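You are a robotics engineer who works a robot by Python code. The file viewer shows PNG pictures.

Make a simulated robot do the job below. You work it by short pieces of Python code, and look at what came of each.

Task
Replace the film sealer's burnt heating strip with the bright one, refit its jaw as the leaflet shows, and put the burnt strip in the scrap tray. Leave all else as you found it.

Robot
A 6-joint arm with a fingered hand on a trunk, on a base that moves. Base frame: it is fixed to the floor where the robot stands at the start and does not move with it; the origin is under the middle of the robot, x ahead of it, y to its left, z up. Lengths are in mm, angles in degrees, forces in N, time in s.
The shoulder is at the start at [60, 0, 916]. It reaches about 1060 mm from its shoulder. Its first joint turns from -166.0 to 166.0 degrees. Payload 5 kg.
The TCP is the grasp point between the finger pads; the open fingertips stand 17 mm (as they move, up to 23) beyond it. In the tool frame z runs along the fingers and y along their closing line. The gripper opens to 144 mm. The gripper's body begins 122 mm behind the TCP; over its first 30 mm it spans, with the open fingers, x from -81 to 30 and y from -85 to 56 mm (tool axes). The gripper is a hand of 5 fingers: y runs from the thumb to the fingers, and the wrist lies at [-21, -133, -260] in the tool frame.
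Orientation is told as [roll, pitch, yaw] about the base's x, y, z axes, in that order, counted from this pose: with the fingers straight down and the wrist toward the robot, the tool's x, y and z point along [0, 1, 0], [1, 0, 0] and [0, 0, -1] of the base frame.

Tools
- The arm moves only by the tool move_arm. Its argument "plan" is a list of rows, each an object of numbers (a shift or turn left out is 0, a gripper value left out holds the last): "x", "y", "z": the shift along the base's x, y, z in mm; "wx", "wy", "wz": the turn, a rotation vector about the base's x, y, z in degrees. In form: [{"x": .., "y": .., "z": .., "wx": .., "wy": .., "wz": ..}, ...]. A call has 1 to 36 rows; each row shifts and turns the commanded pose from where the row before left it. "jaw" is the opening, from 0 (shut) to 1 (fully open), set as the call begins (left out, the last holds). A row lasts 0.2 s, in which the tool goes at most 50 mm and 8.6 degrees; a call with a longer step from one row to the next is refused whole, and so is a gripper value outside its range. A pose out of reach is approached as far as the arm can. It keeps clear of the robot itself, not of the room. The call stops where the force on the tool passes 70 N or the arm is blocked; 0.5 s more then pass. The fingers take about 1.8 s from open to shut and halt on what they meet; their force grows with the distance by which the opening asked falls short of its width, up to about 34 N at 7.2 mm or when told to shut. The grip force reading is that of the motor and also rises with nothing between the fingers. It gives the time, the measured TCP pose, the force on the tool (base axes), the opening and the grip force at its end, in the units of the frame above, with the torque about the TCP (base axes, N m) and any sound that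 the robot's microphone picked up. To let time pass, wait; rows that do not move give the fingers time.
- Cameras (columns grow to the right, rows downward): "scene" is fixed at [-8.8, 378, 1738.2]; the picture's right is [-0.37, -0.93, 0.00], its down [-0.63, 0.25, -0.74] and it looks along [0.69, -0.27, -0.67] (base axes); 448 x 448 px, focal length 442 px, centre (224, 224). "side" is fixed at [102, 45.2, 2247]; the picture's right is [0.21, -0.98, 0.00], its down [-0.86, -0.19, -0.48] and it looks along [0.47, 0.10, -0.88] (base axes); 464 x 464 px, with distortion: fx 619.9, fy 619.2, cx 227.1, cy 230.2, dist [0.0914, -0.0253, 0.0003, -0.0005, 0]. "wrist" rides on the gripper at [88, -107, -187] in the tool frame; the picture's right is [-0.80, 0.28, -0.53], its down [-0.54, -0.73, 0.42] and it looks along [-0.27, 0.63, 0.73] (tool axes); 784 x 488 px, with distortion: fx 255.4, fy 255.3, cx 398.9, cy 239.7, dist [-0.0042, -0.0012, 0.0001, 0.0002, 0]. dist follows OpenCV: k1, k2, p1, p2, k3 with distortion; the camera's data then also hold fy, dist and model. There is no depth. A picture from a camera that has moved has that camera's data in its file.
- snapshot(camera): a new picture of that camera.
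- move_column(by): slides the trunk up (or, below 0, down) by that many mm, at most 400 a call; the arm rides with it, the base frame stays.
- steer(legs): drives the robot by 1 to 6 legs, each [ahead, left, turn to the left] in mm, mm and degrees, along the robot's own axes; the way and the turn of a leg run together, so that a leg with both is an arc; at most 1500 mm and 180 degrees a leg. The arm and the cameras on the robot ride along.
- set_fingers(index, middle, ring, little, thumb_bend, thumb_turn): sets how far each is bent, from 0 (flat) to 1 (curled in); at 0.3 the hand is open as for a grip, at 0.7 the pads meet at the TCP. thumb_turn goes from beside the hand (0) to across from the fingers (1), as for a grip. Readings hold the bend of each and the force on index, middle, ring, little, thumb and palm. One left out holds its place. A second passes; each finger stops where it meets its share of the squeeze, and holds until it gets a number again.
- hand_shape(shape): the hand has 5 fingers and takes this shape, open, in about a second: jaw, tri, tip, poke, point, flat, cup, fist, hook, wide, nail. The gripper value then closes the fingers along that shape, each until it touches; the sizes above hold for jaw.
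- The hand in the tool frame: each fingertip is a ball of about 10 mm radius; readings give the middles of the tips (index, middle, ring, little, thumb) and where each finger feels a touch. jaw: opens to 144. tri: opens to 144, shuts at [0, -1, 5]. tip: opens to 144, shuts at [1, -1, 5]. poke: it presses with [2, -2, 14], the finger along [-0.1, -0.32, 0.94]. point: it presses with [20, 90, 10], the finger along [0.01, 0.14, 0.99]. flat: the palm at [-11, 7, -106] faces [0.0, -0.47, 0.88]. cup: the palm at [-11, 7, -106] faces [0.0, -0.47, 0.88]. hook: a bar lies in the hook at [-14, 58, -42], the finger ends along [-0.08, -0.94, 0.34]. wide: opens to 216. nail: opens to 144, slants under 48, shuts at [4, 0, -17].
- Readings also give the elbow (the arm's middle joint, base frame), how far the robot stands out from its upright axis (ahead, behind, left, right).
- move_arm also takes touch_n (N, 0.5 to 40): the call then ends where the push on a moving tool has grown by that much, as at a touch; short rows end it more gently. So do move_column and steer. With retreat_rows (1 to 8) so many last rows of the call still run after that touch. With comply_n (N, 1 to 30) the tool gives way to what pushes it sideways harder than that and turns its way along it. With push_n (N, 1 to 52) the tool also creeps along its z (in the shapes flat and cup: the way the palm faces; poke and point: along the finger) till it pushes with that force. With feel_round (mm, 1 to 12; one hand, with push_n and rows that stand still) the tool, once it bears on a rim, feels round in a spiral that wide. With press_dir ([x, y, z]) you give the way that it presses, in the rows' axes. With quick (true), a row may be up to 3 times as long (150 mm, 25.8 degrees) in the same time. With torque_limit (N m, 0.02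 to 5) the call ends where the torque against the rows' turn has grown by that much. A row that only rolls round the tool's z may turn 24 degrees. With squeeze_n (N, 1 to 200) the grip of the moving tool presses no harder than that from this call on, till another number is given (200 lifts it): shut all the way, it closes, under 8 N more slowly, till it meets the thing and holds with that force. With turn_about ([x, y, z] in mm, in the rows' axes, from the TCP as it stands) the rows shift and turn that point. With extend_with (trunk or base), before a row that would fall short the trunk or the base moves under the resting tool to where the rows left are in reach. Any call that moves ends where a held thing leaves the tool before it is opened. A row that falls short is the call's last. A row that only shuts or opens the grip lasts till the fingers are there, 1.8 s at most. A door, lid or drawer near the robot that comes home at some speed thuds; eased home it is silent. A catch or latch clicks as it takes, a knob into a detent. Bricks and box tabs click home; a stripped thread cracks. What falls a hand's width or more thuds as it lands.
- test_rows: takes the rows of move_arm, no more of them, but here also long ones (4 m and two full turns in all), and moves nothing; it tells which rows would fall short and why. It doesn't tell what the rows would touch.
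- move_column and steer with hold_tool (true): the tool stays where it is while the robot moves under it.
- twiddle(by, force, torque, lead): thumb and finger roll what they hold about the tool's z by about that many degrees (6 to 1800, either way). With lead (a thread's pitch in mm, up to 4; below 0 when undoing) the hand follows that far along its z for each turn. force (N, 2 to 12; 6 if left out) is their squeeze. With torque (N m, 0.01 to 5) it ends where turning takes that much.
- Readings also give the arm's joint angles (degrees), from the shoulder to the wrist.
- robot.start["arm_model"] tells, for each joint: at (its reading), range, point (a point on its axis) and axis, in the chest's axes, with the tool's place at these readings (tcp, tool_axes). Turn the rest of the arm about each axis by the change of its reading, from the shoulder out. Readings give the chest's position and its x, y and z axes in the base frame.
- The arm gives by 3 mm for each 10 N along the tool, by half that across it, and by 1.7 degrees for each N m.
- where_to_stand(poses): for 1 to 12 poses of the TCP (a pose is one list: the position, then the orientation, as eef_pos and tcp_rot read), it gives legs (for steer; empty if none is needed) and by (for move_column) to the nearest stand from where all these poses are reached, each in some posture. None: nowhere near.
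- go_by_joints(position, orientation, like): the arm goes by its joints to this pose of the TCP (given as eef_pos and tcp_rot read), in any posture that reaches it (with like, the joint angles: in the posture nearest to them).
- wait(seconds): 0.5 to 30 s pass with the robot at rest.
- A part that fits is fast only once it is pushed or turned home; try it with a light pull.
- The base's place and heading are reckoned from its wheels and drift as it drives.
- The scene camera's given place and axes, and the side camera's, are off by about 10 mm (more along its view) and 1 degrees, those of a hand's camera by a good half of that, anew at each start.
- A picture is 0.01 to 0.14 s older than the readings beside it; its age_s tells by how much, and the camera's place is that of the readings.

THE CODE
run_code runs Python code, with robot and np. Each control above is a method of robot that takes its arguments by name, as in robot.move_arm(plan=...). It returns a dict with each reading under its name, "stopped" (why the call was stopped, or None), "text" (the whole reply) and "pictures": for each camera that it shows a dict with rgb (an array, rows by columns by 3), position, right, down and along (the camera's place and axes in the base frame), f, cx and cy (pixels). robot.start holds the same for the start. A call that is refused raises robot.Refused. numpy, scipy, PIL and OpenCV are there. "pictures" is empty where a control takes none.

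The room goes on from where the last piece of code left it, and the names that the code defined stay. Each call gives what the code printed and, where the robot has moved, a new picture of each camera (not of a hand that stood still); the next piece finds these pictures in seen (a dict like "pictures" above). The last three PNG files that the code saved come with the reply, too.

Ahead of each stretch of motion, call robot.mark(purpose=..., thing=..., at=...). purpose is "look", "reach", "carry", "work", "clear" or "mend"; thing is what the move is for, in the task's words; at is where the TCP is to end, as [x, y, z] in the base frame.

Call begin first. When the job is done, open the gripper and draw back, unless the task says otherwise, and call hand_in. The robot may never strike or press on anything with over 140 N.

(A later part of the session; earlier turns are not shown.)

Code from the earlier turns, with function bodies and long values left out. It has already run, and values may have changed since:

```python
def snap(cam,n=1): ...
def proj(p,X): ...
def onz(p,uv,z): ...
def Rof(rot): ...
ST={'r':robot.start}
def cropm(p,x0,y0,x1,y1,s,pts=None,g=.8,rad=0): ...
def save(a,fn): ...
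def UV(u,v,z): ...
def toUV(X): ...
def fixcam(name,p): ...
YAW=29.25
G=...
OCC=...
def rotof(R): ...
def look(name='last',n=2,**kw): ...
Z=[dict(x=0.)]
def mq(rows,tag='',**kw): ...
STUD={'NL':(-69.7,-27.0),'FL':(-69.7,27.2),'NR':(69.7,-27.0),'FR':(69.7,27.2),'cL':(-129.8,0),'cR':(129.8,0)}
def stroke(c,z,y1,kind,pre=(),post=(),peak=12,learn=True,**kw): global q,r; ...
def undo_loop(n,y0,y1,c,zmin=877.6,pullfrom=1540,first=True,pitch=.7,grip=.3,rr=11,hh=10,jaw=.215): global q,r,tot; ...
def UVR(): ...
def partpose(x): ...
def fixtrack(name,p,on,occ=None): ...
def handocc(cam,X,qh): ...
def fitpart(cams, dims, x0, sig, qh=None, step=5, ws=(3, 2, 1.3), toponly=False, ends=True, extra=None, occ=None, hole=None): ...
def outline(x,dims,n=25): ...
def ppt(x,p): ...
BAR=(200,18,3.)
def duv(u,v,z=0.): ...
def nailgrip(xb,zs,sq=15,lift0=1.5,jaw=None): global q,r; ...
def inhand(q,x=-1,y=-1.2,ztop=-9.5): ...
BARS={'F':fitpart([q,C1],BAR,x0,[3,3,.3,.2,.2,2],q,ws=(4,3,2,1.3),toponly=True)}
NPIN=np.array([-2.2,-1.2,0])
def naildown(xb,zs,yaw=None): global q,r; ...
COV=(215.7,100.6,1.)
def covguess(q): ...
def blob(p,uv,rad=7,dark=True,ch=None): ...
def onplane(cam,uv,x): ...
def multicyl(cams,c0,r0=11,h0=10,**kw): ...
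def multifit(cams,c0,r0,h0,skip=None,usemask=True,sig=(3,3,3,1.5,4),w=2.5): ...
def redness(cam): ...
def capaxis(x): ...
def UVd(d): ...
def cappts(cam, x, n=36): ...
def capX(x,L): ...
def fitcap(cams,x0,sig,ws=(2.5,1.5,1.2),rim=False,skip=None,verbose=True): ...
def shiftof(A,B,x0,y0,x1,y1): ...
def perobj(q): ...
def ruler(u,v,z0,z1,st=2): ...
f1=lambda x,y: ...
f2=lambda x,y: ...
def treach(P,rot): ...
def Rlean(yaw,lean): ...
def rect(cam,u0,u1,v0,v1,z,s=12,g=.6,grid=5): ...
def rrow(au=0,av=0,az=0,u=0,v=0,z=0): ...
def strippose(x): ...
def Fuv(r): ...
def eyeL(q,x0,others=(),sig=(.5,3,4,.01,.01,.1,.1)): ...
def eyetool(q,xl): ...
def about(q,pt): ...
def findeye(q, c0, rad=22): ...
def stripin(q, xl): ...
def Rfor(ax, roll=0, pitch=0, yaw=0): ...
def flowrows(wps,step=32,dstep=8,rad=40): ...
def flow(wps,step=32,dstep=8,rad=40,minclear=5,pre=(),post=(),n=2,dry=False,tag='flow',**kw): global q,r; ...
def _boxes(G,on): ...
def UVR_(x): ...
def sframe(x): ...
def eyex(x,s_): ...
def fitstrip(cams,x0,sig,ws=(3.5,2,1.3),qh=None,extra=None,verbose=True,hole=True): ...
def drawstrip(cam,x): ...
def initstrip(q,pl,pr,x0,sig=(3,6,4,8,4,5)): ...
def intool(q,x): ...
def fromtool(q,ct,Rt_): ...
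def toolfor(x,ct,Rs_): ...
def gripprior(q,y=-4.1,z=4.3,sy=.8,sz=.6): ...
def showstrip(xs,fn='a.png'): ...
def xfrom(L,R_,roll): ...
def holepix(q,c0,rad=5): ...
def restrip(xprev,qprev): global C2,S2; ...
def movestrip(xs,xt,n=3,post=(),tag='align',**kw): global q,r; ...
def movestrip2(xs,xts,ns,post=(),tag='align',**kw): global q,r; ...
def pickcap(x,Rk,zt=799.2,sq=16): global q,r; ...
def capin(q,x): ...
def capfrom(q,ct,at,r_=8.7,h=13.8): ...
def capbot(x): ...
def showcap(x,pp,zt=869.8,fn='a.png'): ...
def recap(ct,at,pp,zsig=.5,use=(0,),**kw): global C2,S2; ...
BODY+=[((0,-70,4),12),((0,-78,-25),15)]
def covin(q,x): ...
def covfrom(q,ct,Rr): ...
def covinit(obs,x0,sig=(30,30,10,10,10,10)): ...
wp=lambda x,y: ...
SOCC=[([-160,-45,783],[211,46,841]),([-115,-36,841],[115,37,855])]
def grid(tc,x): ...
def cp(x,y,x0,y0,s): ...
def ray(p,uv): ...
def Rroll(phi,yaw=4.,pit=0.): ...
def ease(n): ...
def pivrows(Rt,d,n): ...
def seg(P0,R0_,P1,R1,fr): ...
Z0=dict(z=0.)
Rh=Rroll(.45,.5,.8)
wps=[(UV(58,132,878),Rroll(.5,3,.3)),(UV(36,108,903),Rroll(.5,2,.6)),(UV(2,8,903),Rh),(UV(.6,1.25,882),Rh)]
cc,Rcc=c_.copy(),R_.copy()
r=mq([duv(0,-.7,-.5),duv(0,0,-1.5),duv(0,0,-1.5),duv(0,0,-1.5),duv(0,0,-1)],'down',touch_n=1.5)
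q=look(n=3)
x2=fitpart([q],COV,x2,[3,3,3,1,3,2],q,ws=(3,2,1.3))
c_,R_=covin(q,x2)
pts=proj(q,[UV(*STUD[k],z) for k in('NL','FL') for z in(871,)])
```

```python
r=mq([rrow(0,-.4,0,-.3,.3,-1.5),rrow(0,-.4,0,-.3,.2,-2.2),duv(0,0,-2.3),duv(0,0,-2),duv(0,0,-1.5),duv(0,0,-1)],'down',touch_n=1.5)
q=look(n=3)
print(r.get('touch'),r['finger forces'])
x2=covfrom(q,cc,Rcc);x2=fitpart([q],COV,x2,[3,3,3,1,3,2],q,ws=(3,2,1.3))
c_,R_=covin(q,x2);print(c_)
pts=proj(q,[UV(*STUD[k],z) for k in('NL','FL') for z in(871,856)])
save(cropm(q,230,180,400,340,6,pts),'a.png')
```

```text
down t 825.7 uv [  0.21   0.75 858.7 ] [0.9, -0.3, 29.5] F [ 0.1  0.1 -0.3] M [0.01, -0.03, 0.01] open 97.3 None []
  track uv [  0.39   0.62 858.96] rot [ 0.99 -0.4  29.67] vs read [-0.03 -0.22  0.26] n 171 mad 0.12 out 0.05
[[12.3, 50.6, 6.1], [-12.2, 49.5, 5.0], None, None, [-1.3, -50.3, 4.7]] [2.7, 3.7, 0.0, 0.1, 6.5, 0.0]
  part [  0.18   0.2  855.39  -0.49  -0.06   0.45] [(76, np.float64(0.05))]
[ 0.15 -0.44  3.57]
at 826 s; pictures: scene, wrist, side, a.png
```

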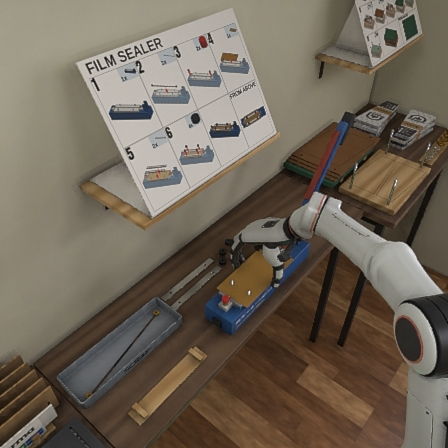

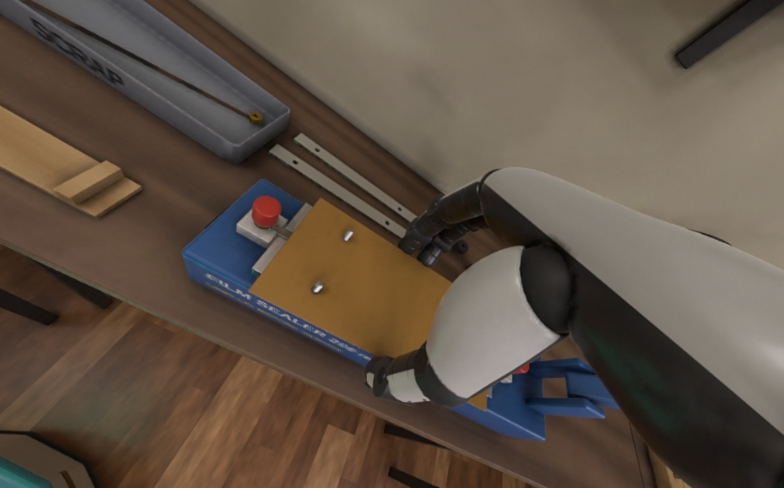

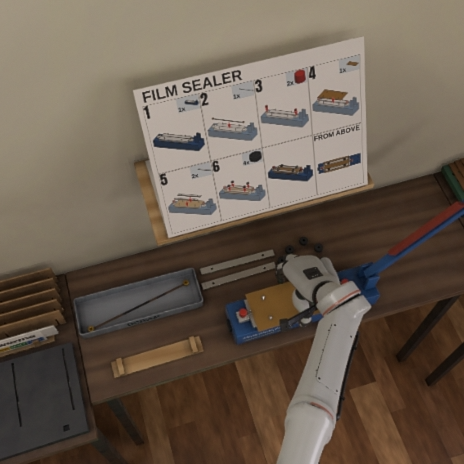

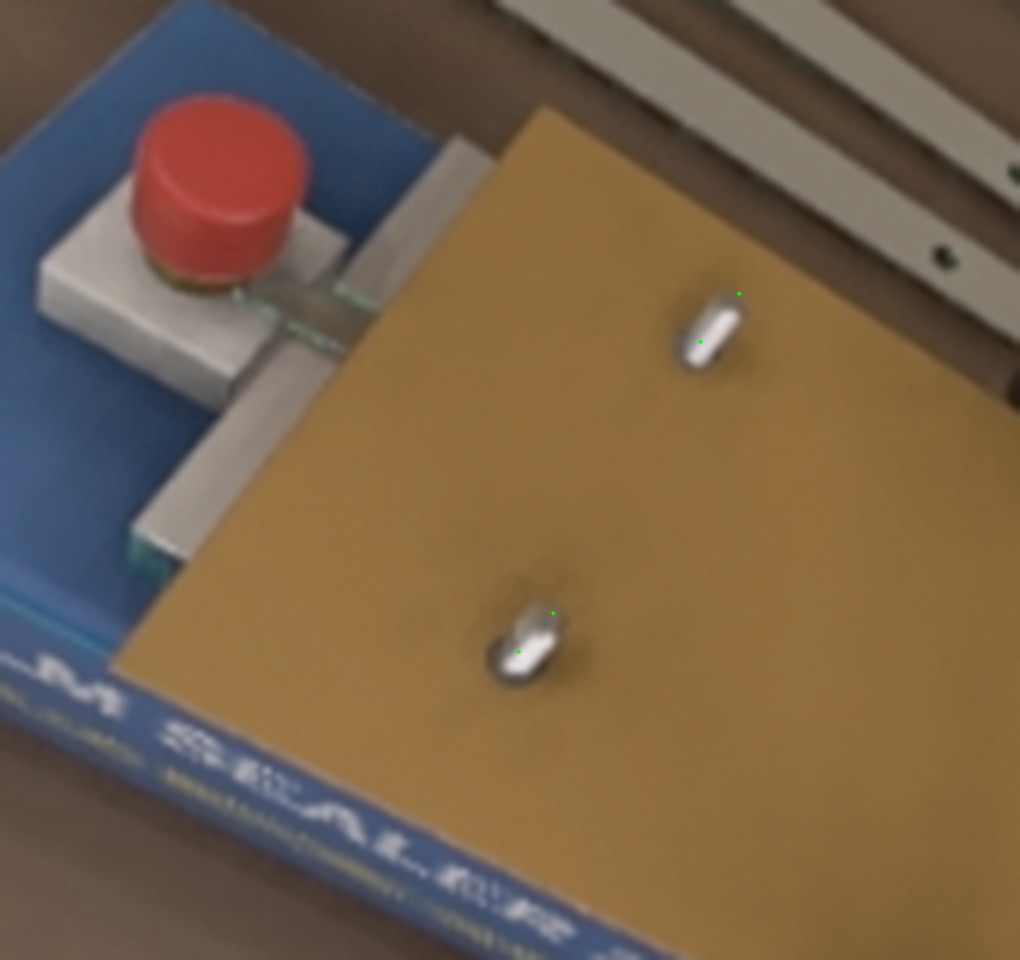

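```python
print(G,BARS,NPIN,BODY,SOCC)
C=fixcam('C0',snap('scene'));S=fixcam('S0',snap('side'))
save(rect(S,-230,200,60,220,786,2.4),'a.png');save(rect(C,-230,200,60,220,786,2.4),'b.png');save(rect(q,-230,200,60,220,786,2.4),'c.png')
```

```text
{'zt': np.float64(782.984321812732), 'bu0': np.float64(-159.92385032769022), 'bu1': np.float64(210.94387544498272), 'bv0': np.float64(-44.4623047541171), 'bv1': np.float64(45.67106242424169), 'bz': np.float64(840.6573245112559), 'ju': np.float64(113.93349683282682), 'jv': np.float64(35.76045067128021), 'jz': np.float64(854.999266413299), 'tu': np.float64(142.65818169783975), 'tv': np.float64(12.583773007667036), 'tz': 852.6, 'cu0': np.float64(-107.63135555677384), 'cu1': np.float64(108.27254807395992), 'cv0': np.float64(-49.69802563273135), 'cv1': 50.8, 'cz': 855.0, 'nu0': -100, 'nu1': 100.5, 'nv0': -35.8, 'nv1': -17.8, 'fu0': -100, 'fu1': 100.5, 'fv0': 18.8, 'fv1': 36.8, 'rz': 858.2, 'ru0': np.float64(-459.00007553072106), 'ru1': np.float64(-238.62940950084175), 'rv0': np.float64(-34.43579182220061), 'rv1': np.float64(5.243025109464963), 'rpz': np.float64(785.0281147769654), 'rth': np.float64(-0.04557135621942669), 'tv0': np.float64(-74.43089233151487), 'tv1': np.float64(272.6496582137408), 'tth': np.float64(0.02356003888947248), 'yu0': np.float64(-514.0608722189934), 'yu1': np.float64(-209.1257269105679), 'yv0': np.float64(77.99762765162544), 'yv1': np.float64(178.54602227895342), 'yz': np.float64(812.9884565848986), 'yth': np.float64(-0.9722312160725435), 'sth': np.float64(0.04384419877509611), 'tthk': np.float64(27.18715228517322), 'brad': np.float64(4.471331438484076), 'jrad': np.float64(1.2375194147406718), 'trad': np.float64(1.1254745456747286), 'ju0': np.float64(-115.01678004442927), 'ju1': np.float64(115.35476771253896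), 'jv0': np.float64(-35.699368517511424), 'jv1': np.float64(36.639327620729674), 'tu0': -142, 'tu1': 142.3, 'tva': -12.2, 'tvb': 12.6, 'k0a': np.float64(-444.6711177650278), 'k0b': np.float64(-433.4712234898335), 'k1a': np.float64(-264.35768211233875), 'k1b': np.float64(-252.95467942613317), 'kz': np.float64(796.5049819850859), 'kv0': np.float64(-35.59645467517261), 'kv1': np.float64(5.000507538887182), 'sv0': np.float64(-17.66170955134661), 'sv1': np.float64(-11.433963657471367), 'sz': np.float64(797.0289122844707), 's2th': np.float64(-0.04144920195897855)} {'F': array([-88.28, 170.31, 786.09,   0.17,  -0.03,  -0.78]), 'N': array([-96.61, 131.84, 785.77,   0.03,  -0.02,   0.97])} [-2.2 -1.2  0. ] [((-21, -133, -260), 65), ((-21, -91, -204), 42), ((88, -107, -187), 25), ((-21, -30, -150), 45), ((-21, 15, -115), 45), ((-55, 15, -105), 32), ((-55, -30, -140), 32), ((5, -55, -90), 28), ((0, -48, -40), 16), ((-50, 20, -75), 25), ((-15, 25, -65), 22), ((3, 52, -50), 14), ((0, -52, -30), 14)] [([-160, -45, 783], [211, 46, 841]), ([-115, -36, 841], [115, 37, 855])]
at 826 s; pictures: a.png, b.png, c.png
```

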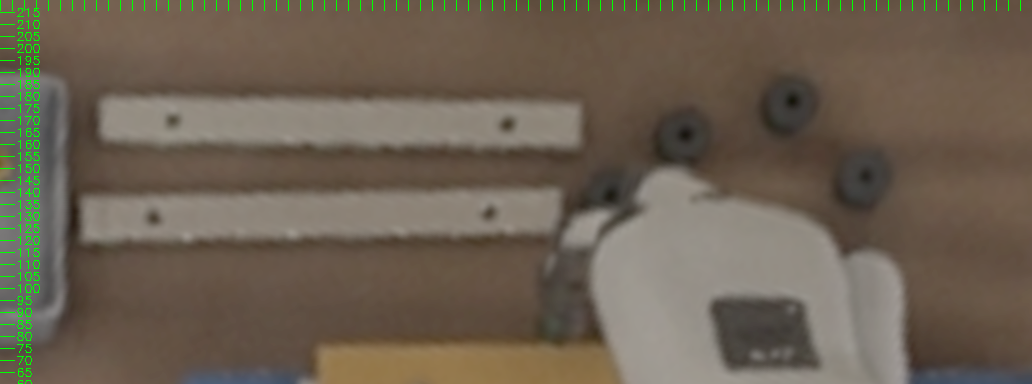

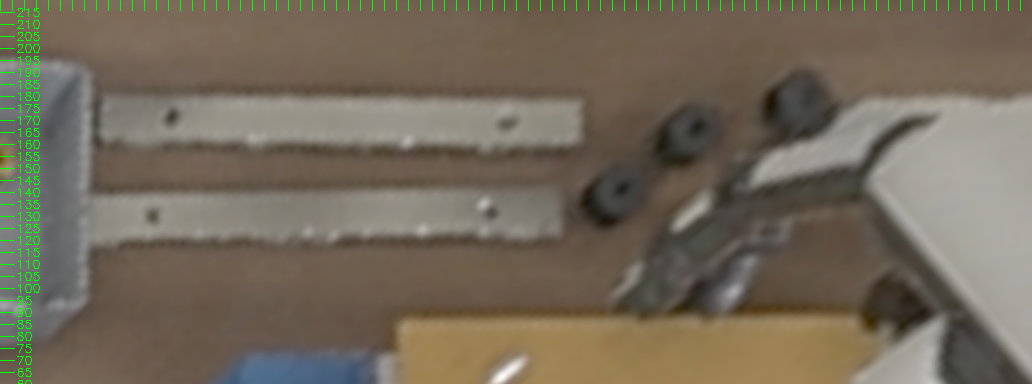

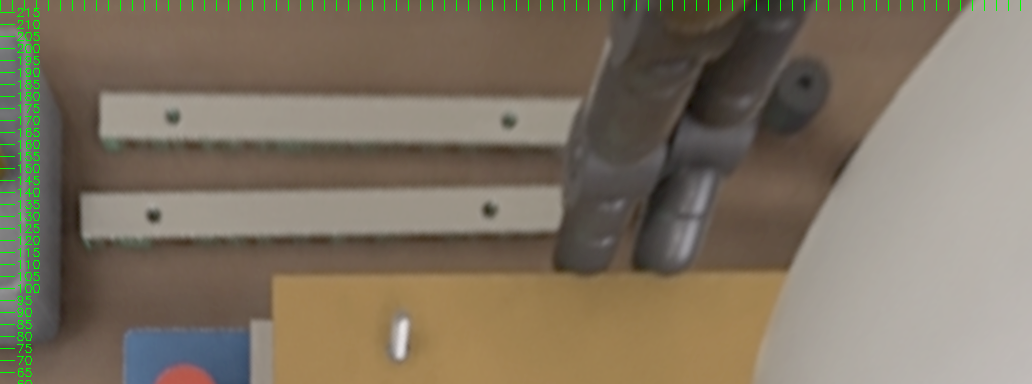

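```python
robot.mark(purpose='clear',thing='cover sheet',at=[float(x) for x in UV(0,1,905)])
r=mq([Z0,Z0,Z0]+[duv(0,0,46*e) for e in ease(5)],'off',jaw=120/144,squeeze_n=15)
ON={'cover'};G['cz']=855.4
OCC.pop('pcover',None)
q=look(n=2)
C=fixcam('C0',snap('scene'));S=fixcam('S0',snap('side'))
xcov=fitpart([q,C,S],COV,[.2,.2,855.3,0,0,.3],[2,2,2,1,1,1],q,ws=(3,2,1.3))
for k in 'NF': BARS[k]=fitpart([q,C,S],BAR,BARS[k],[2,2,.3,.2,.2,1],q,ws=(2,1.3),toponly=True,occ=SOCC+[([-108,-50,850],[108,51,856])])
save(cropm(q,150,130,560,470,2.5),'a.png')
```

```text
off t 828.5 uv [  0.27   0.03 905.8 ] [0.8, -0.3, 29.5] F [0.2 0.3 1. ] M [-0.01, -0.01, 0.02] open 120.8 None []
  track uv [ -0.11   1.01 906.21] rot [ 0.93 -0.27 29.64] vs read [0.67 0.81 0.41] n 258 mad 0.16 out 0.06
  part [  0.12   0.59 855.21  -0.54  -0.37   0.3 ] [(97, np.float64(0.11)), (110, np.float64(0.08)), (74, np.float64(0.15))]
  part [-96.25 131.04 786.26   0.1   -0.08   0.85] [(88, np.float64(0.14)), (88, np.float64(0.09)), (86, np.float64(0.16))]
  part [-88.27 169.56 786.64   0.25  -0.03  -0.76] [(81, np.float64(0.19)), (86, np.float64(0.08)), (88, np.float64(0.18))]
at 829 s; pictures: scene, wrist, side, a.png
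```

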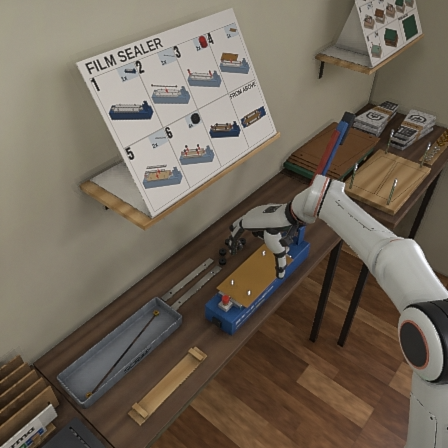

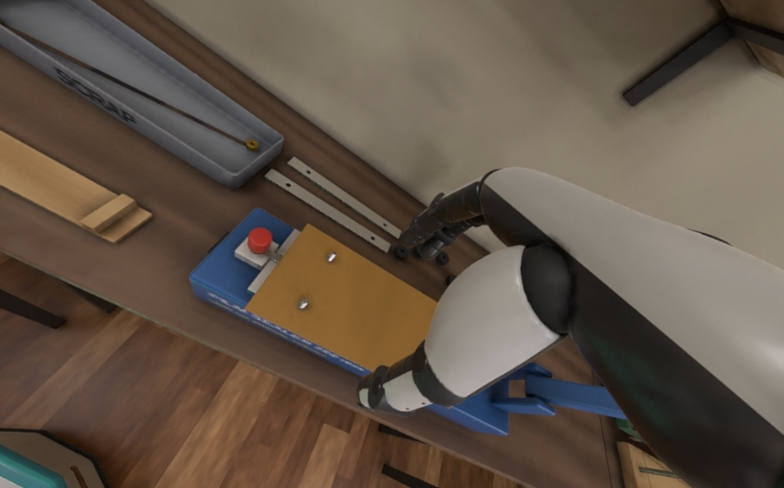

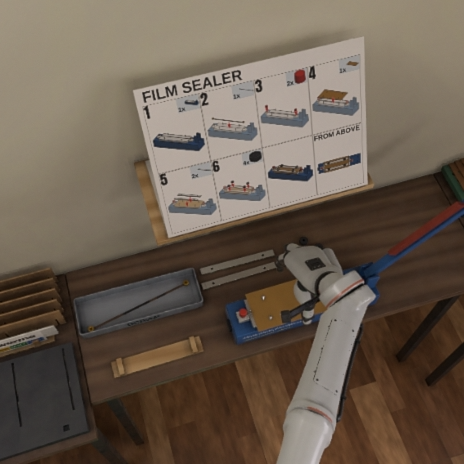

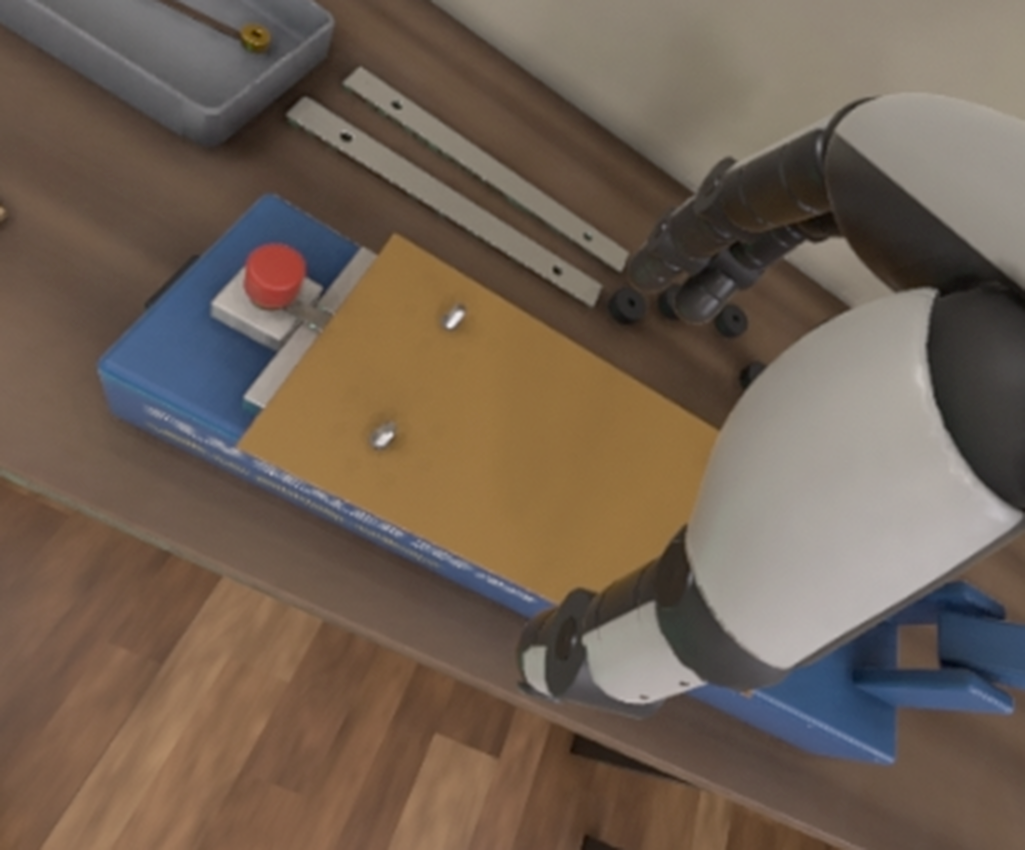

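```python
xb=BARS['N'].copy();xb[:2]=[-96.4,131.4]
c0,_=partpose(xb);Rt=Rof([0,0,YAW+xb[5]]);tg=np.r_[c0[:2],787]-Rt@NPIN*[1,1,0];t_=toUV(tg)
robot.mark(purpose='reach',thing='near bar',at=[float(tg[0]),float(tg[1]),778.])
wps=[(UV(-72,108,900),Rt),(UV(t_[0],t_[1],850),Rt),(tg,Rt)]
flow(wps,step=26,dry=True)
r=robot.hand_shape(shape='nail');ST['r']=r
r=flow(wps,step=26,rad=30,minclear=-8,jaw=26/144,squeeze_n=15)
print(r['fingertips'],r.get('touch'))
x2=fitpart([q],BAR,xb,[2,2,.2,.1,.1,1],q,ws=(3,2,1.3),toponly=True)
c_,R_=covin(q,x2);print(c_)
save(cropm(q,150,130,560,470,2.5,proj(q,outline(x2,BAR))),'a.png')
```

```text
rows 14 clear {'shelf': 19, 'leaf': 37, 'sealer': 20, 'jaw': 5}
rows 14 clear {'shelf': 19, 'leaf': 37, 'sealer': 20, 'jaw': 5}
flow t 832.6 uv [-98.8  132.99 786.8 ] [-0.1, 0.1, 30.1] F [-0.9  0.3  0.8] M [0.02, 0.02, 0.01] open 25.3 None []
  track uv [-99.67 133.39 786.86] rot [ 0.14  0.3  30.5 ] vs read [-0.08  0.95  0.06] n 66 mad 0.12 out 0.11
      err uv [-1.05  0.82 -0.14]
[[3.8, 23.2, -15.9], [-11.4, -6.8, -66.8], [-35.0, -10.1, -78.3], [-51.7, -11.7, -87.7], [2.9, -24.0, -17.8]] None
  part [-97.09 131.69 786.29   0.11  -0.07   1.04] [(43, np.float64(0.1))]
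[-2.55 -1.75  0.57]
at 833 s; pictures: scene, wrist, side, a.png
```

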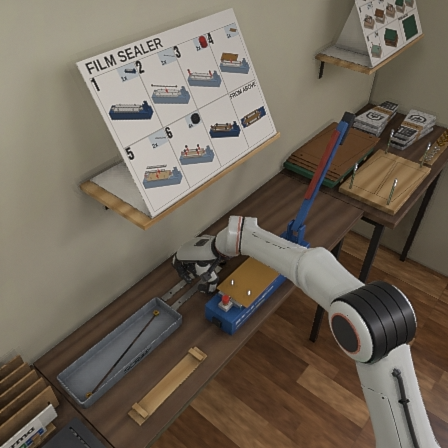

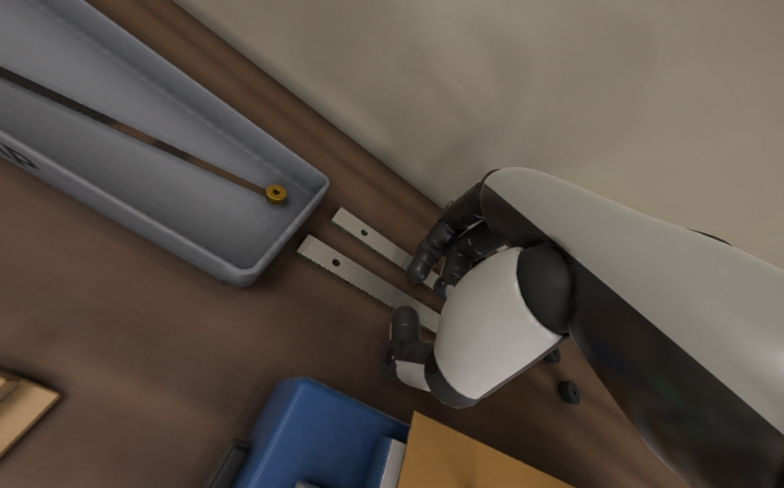

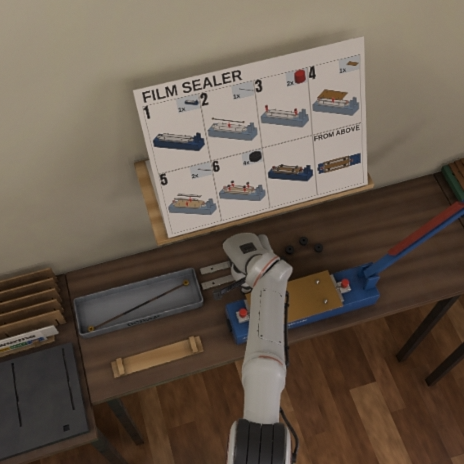

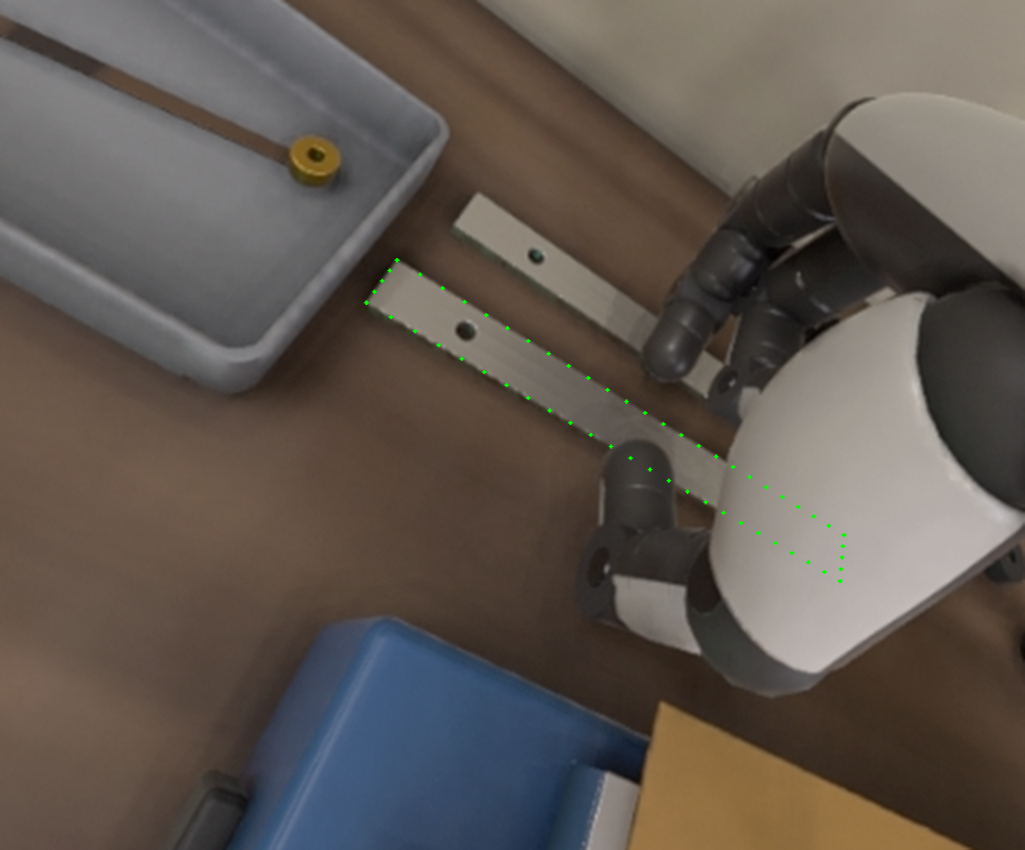

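```python
xb=x2.copy()
naildown(xb,777.8)
print(r['fingertips'],r['finger forces'])
x2=fitpart([q],BAR,xb,[2,2,.2,.1,.1,1],q,ws=(3,2,1.3),toponly=True)
c_,R_=covin(q,x2);print(c_)
save(cropm(q,280,190,500,400,4.5),'a.png')
```

```text
down t 835.0 uv [-97.21 131.53 776.3 ] [-0.1, -0.5, 30.1] F [-1.  -0.8  1.6] M [0.04, -0.04, -0.01] open 25.4 stopped in row 8: the force on the tool changed by as much as was asked; the commanded pose now lies on the row's line, as far along as the tool got ["stopped in row 8: the force on the tool changed by as much as was asked; the commanded pose now lies on the row's line, as far along as the tool got"]
   uv [-99.21 132.77 777.05] want [-99.31 132.85 781.8 ] [[3.5, 30.7, -7.8], None, None, None, None]
[[3.6, 23.5, -15.6], [-11.4, -6.8, -66.8], [-35.0, -10.1, -78.3], [-51.7, -11.7, -87.7], [2.9, -24.0, -17.8]] [2.4, 0.0, 0.0, 0.0, 0.1, 0.0]
  part [-97.25 131.75 786.33   0.12  -0.06   1.08] [(45, np.float64(0.09))]
[-1.92 -0.99 -9.29]
at 835 s; pictures: scene, wrist, side, a.png
```

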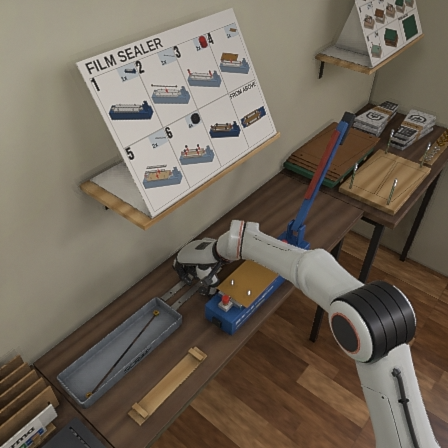

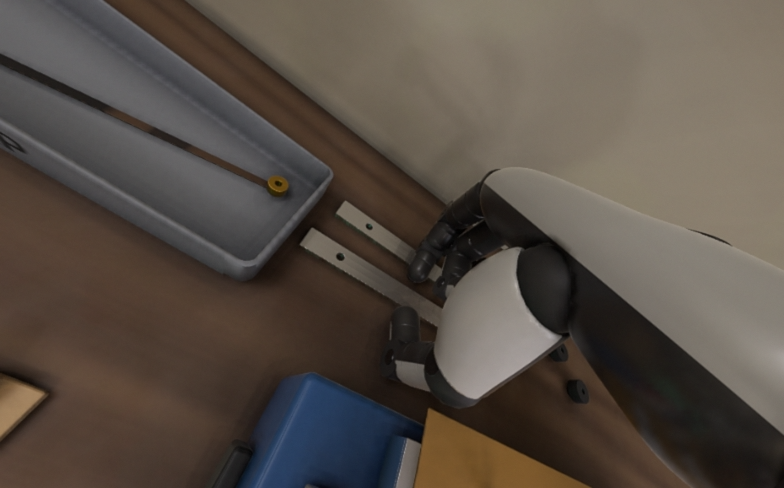

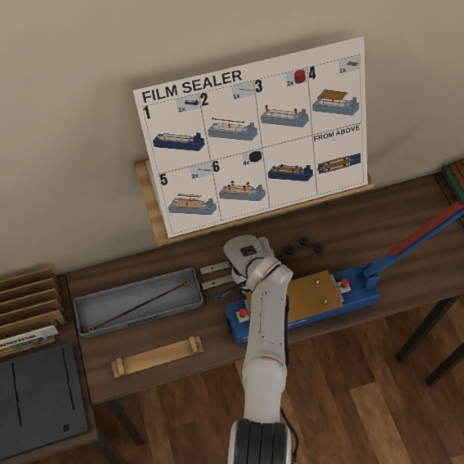

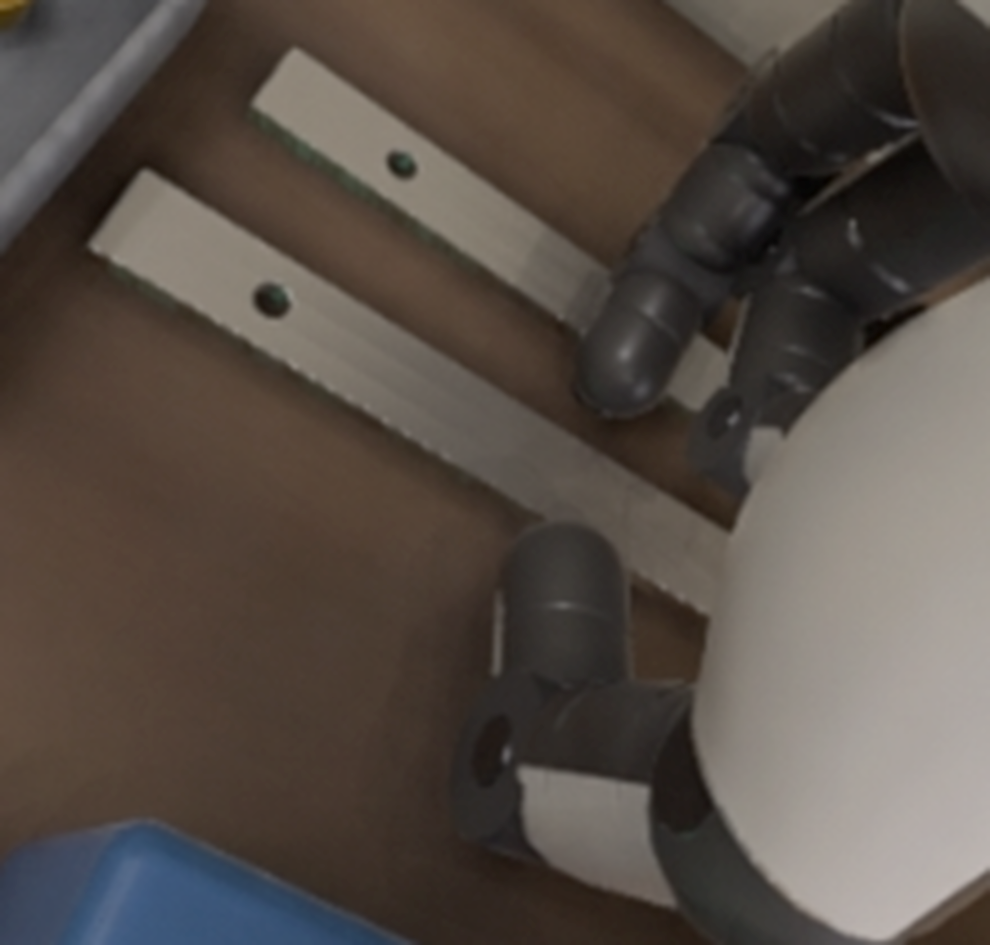

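```python
r=mq(Z*3,'shut',jaw=0,squeeze_n=15,push_n=3);q=look(verbose=False);print('   uv',toUV(q['P']),r['finger forces'][::4],r.get('touch'),r['fingertips'])
x2=fitpart([q],BAR,x2,[2,2,.5,1,.5,1],q,ws=(3,2,1.3),toponly=True)
c_,R_=covin(q,x2);print(c_)
save(cropm(q,280,190,500,400,4.5),'a.png')
```

```text
shut t 837.1 uv [-97.62 133.25 774.8 ] [-0.1, -0.4, 30.1] F [-0.22  0.33  3.29] M [-0.05, 0.04, 0.0] open 10.1 None []
   uv [-99.23 132.86 775.85] [14.2, 13.4] [[-0.6, 7.1, -8.1], None, None, None, [-2.6, -10.6, -7.0]] [[3.8, 14.0, -14.9], [-11.9, -4.1, -82.8], [-35.6, -7.7, -91.5], [-51.6, -7.6, -98.8], [2.6, -19.6, -17.9]]
  part [-96.86 130.44 786.4    0.95   0.02   1.46] [(39, np.float64(0.07))]
[ -2.31  -2.42 -10.57]
at 837 s; pictures: scene, wrist, side, a.png
```

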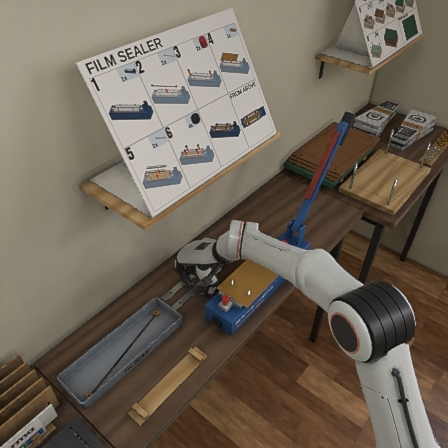

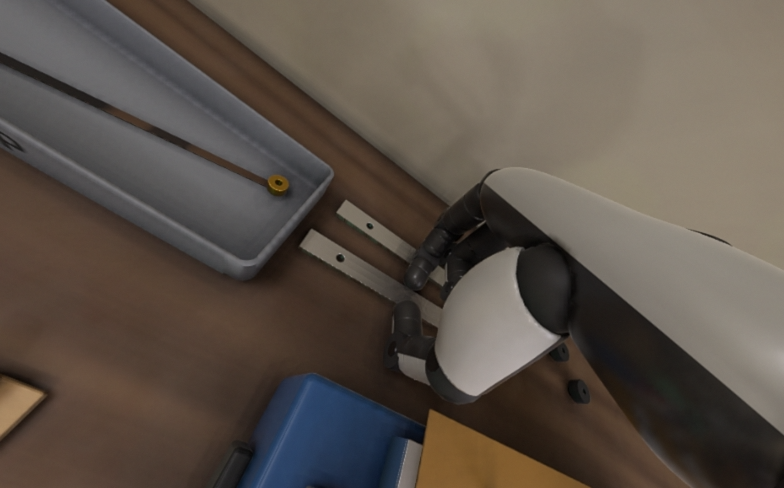

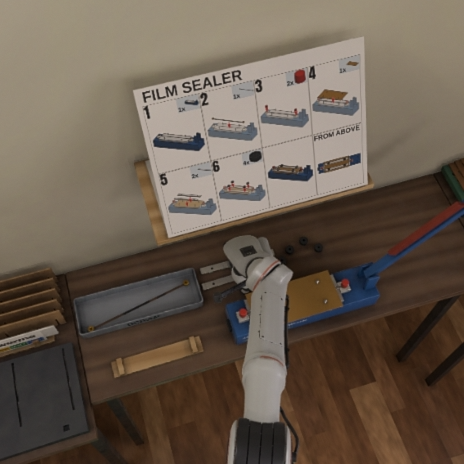

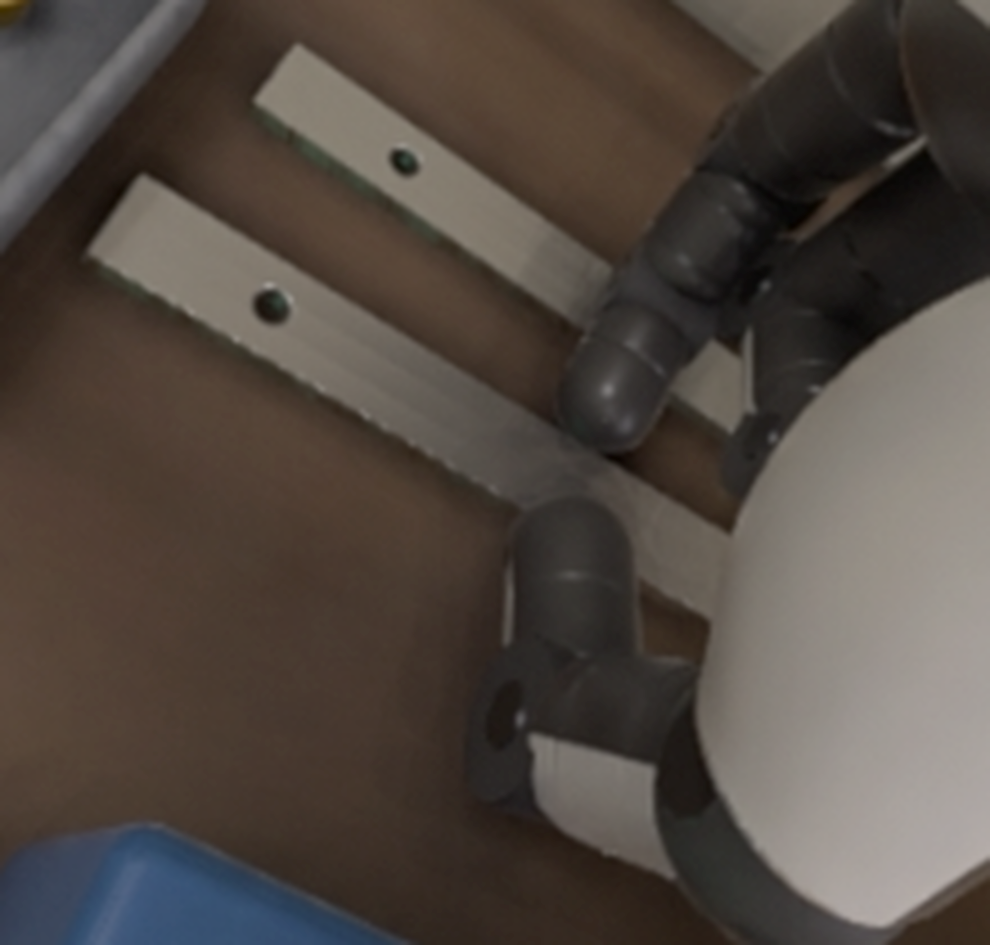

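```python
robot.mark(purpose='carry',thing='near bar',at=[float(x) for x in UV(-2,-24.4,849)])
cc,Rcc=c_.copy(),R_.copy()
r=mq([dict(z=z) for z in(3,6,8,6,3)],'lift');q=look(n=2)
print(r['finger forces'][::4],r.get('touch'))
x2=fitpart([q],BAR,covfrom(q,cc,Rcc),[2,2,2,3,4,2],q,ws=(5,3,2,1.3),toponly=True)
c_,R_=covin(q,x2);print(c_)
save(cropm(q,280,190,500,400,4.5,proj(q,outline(x2,BAR))),'a.png')
```

```text
lift t 839.1 uv [-96.8  130.84 801.4 ] [-0.1, -0.4, 30.1] F [-0.4 -0.4 -0.9] M [0.01, 0.03, 0.0] open 9.6 None []
  track uv [-98.06 132.52 800.84] rot [ 0.03 -0.26 30.48] vs read [ 0.85  1.93 -0.56] n 76 mad 0.16 out 0.12
[12.7, 12.7] [[-1.8, 6.5, -7.0], None, None, None, [-2.8, -11.5, -7.2]]
  part [-95.58 129.43 811.81   3.59  -0.87   2.57] [(38, np.float64(0.04))]
[ -2.41  -3.09 -10.99]
at 839 s; pictures: scene, wrist, side, a.png
```

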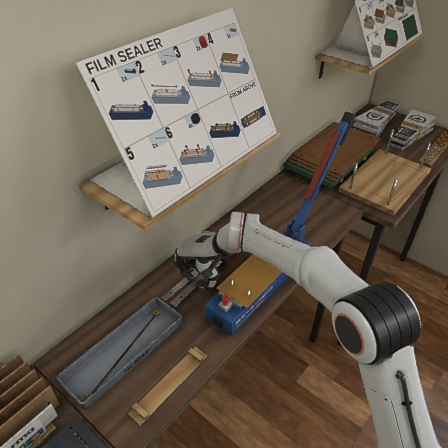

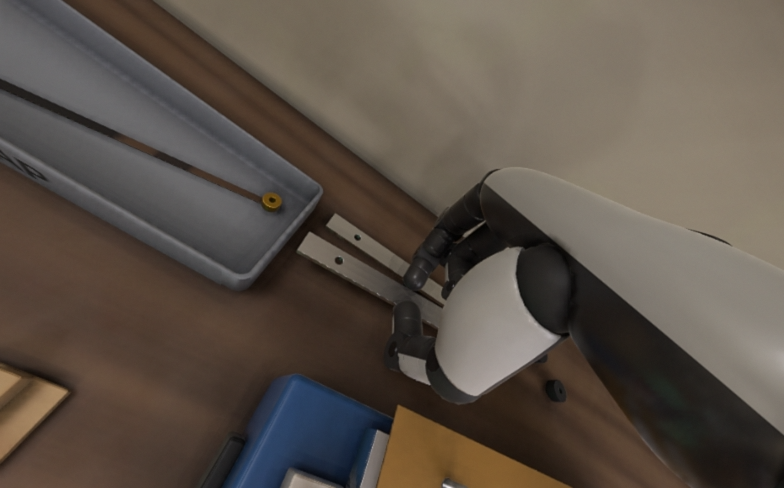

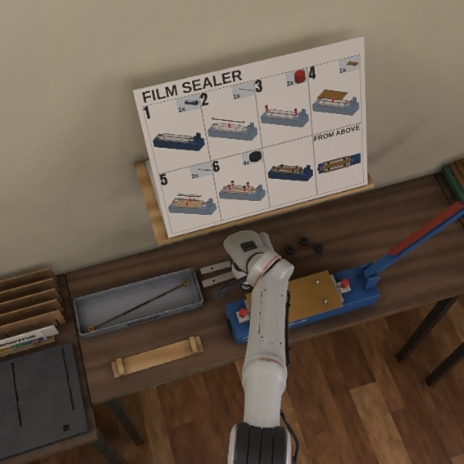

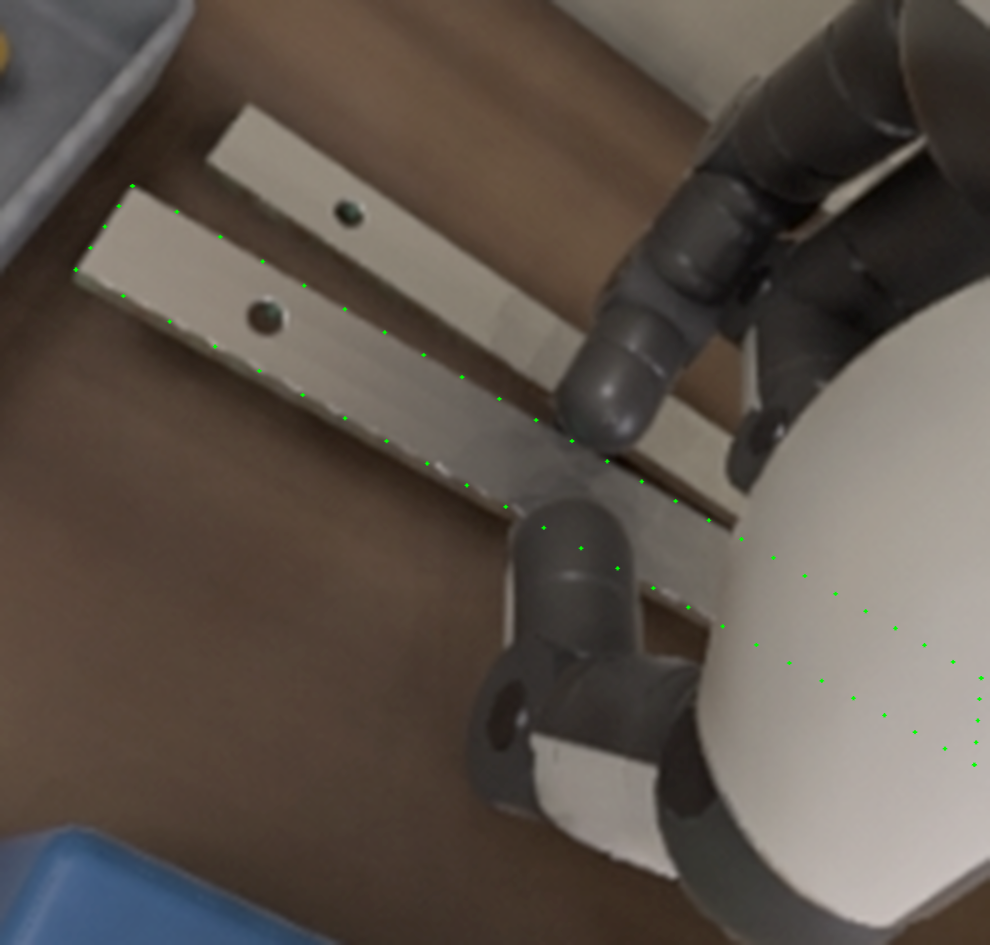

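```python
cc,Rcc=c_.copy(),R_.copy()
def handfor(x,ct,Rr):
    c0,R=partpose(x);Rt=R@Rr.T;return c0-Rt@ct,Rt
P,Rt=handfor([.2,-26.75,881,1.5,0,.2],cc,Rcc);t_=toUV(P);print(t_,rotof(Rt))
wps=[(UV(-85,125,880),q['Rt']),(UV(-20,20,892),Rt),(UV(t_[0],t_[1],886),Rt),(P,Rt)]
r=flow(wps,step=24,rad=30,minclear=-3)
print(r['finger forces'][::4],r.get('touch'))
C=fixcam('C0',snap('scene'));S=fixcam('S0',snap('side'))
x2=fitpart([q],BAR,covfrom(q,cc,Rcc),[2,2,2,3,4,2],q,ws=(4,3,2,1.3),toponly=True)
c_,R_=covin(q,x2);print(c_)
save(cropm(q,270,190,500,420,4.2,np.r_[proj(q,outline(x2,BAR)),proj(q,[UV(*STUD['NL'],z) for z in(871,856)])]),'a.png')
save(cropm(C,200,225,310,325,9,proj(C,outline(x2,BAR,9))),'b.png')
```

```text
[ -2.31 -23.96 869.96] [ 0.86  1.85 28.11]
rows 16 clear {'shelf': 20, 'sealer': 20, 'jaw': 13}
flow t 842.9 uv [  0.17 -23.87 869.9 ] [0.7, 2.0, 27.6] F [ 0.  -0.3  0.2] M [-0.01, -0.02, 0.0] open 9.0 None []
  track uv [ -0.24 -24.16 870.41] rot [ 0.78  2.07 27.77] vs read [-0.45  0.22  0.51] n 237 mad 0.15 out 0.06
      err uv [ 2.07 -0.19  0.45]
[12.8, 12.7] [[-2.5, 8.6, -7.0], None, None, None, [-2.7, -10.6, -7.7]]
  part [  2.58 -28.26 883.08   6.95   2.02   1.01] [(36, np.float64(0.08))]
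[ -2.75  -4.49 -12.56]
at 843 s; pictures: scene, wrist, side, a.png, b.png
```

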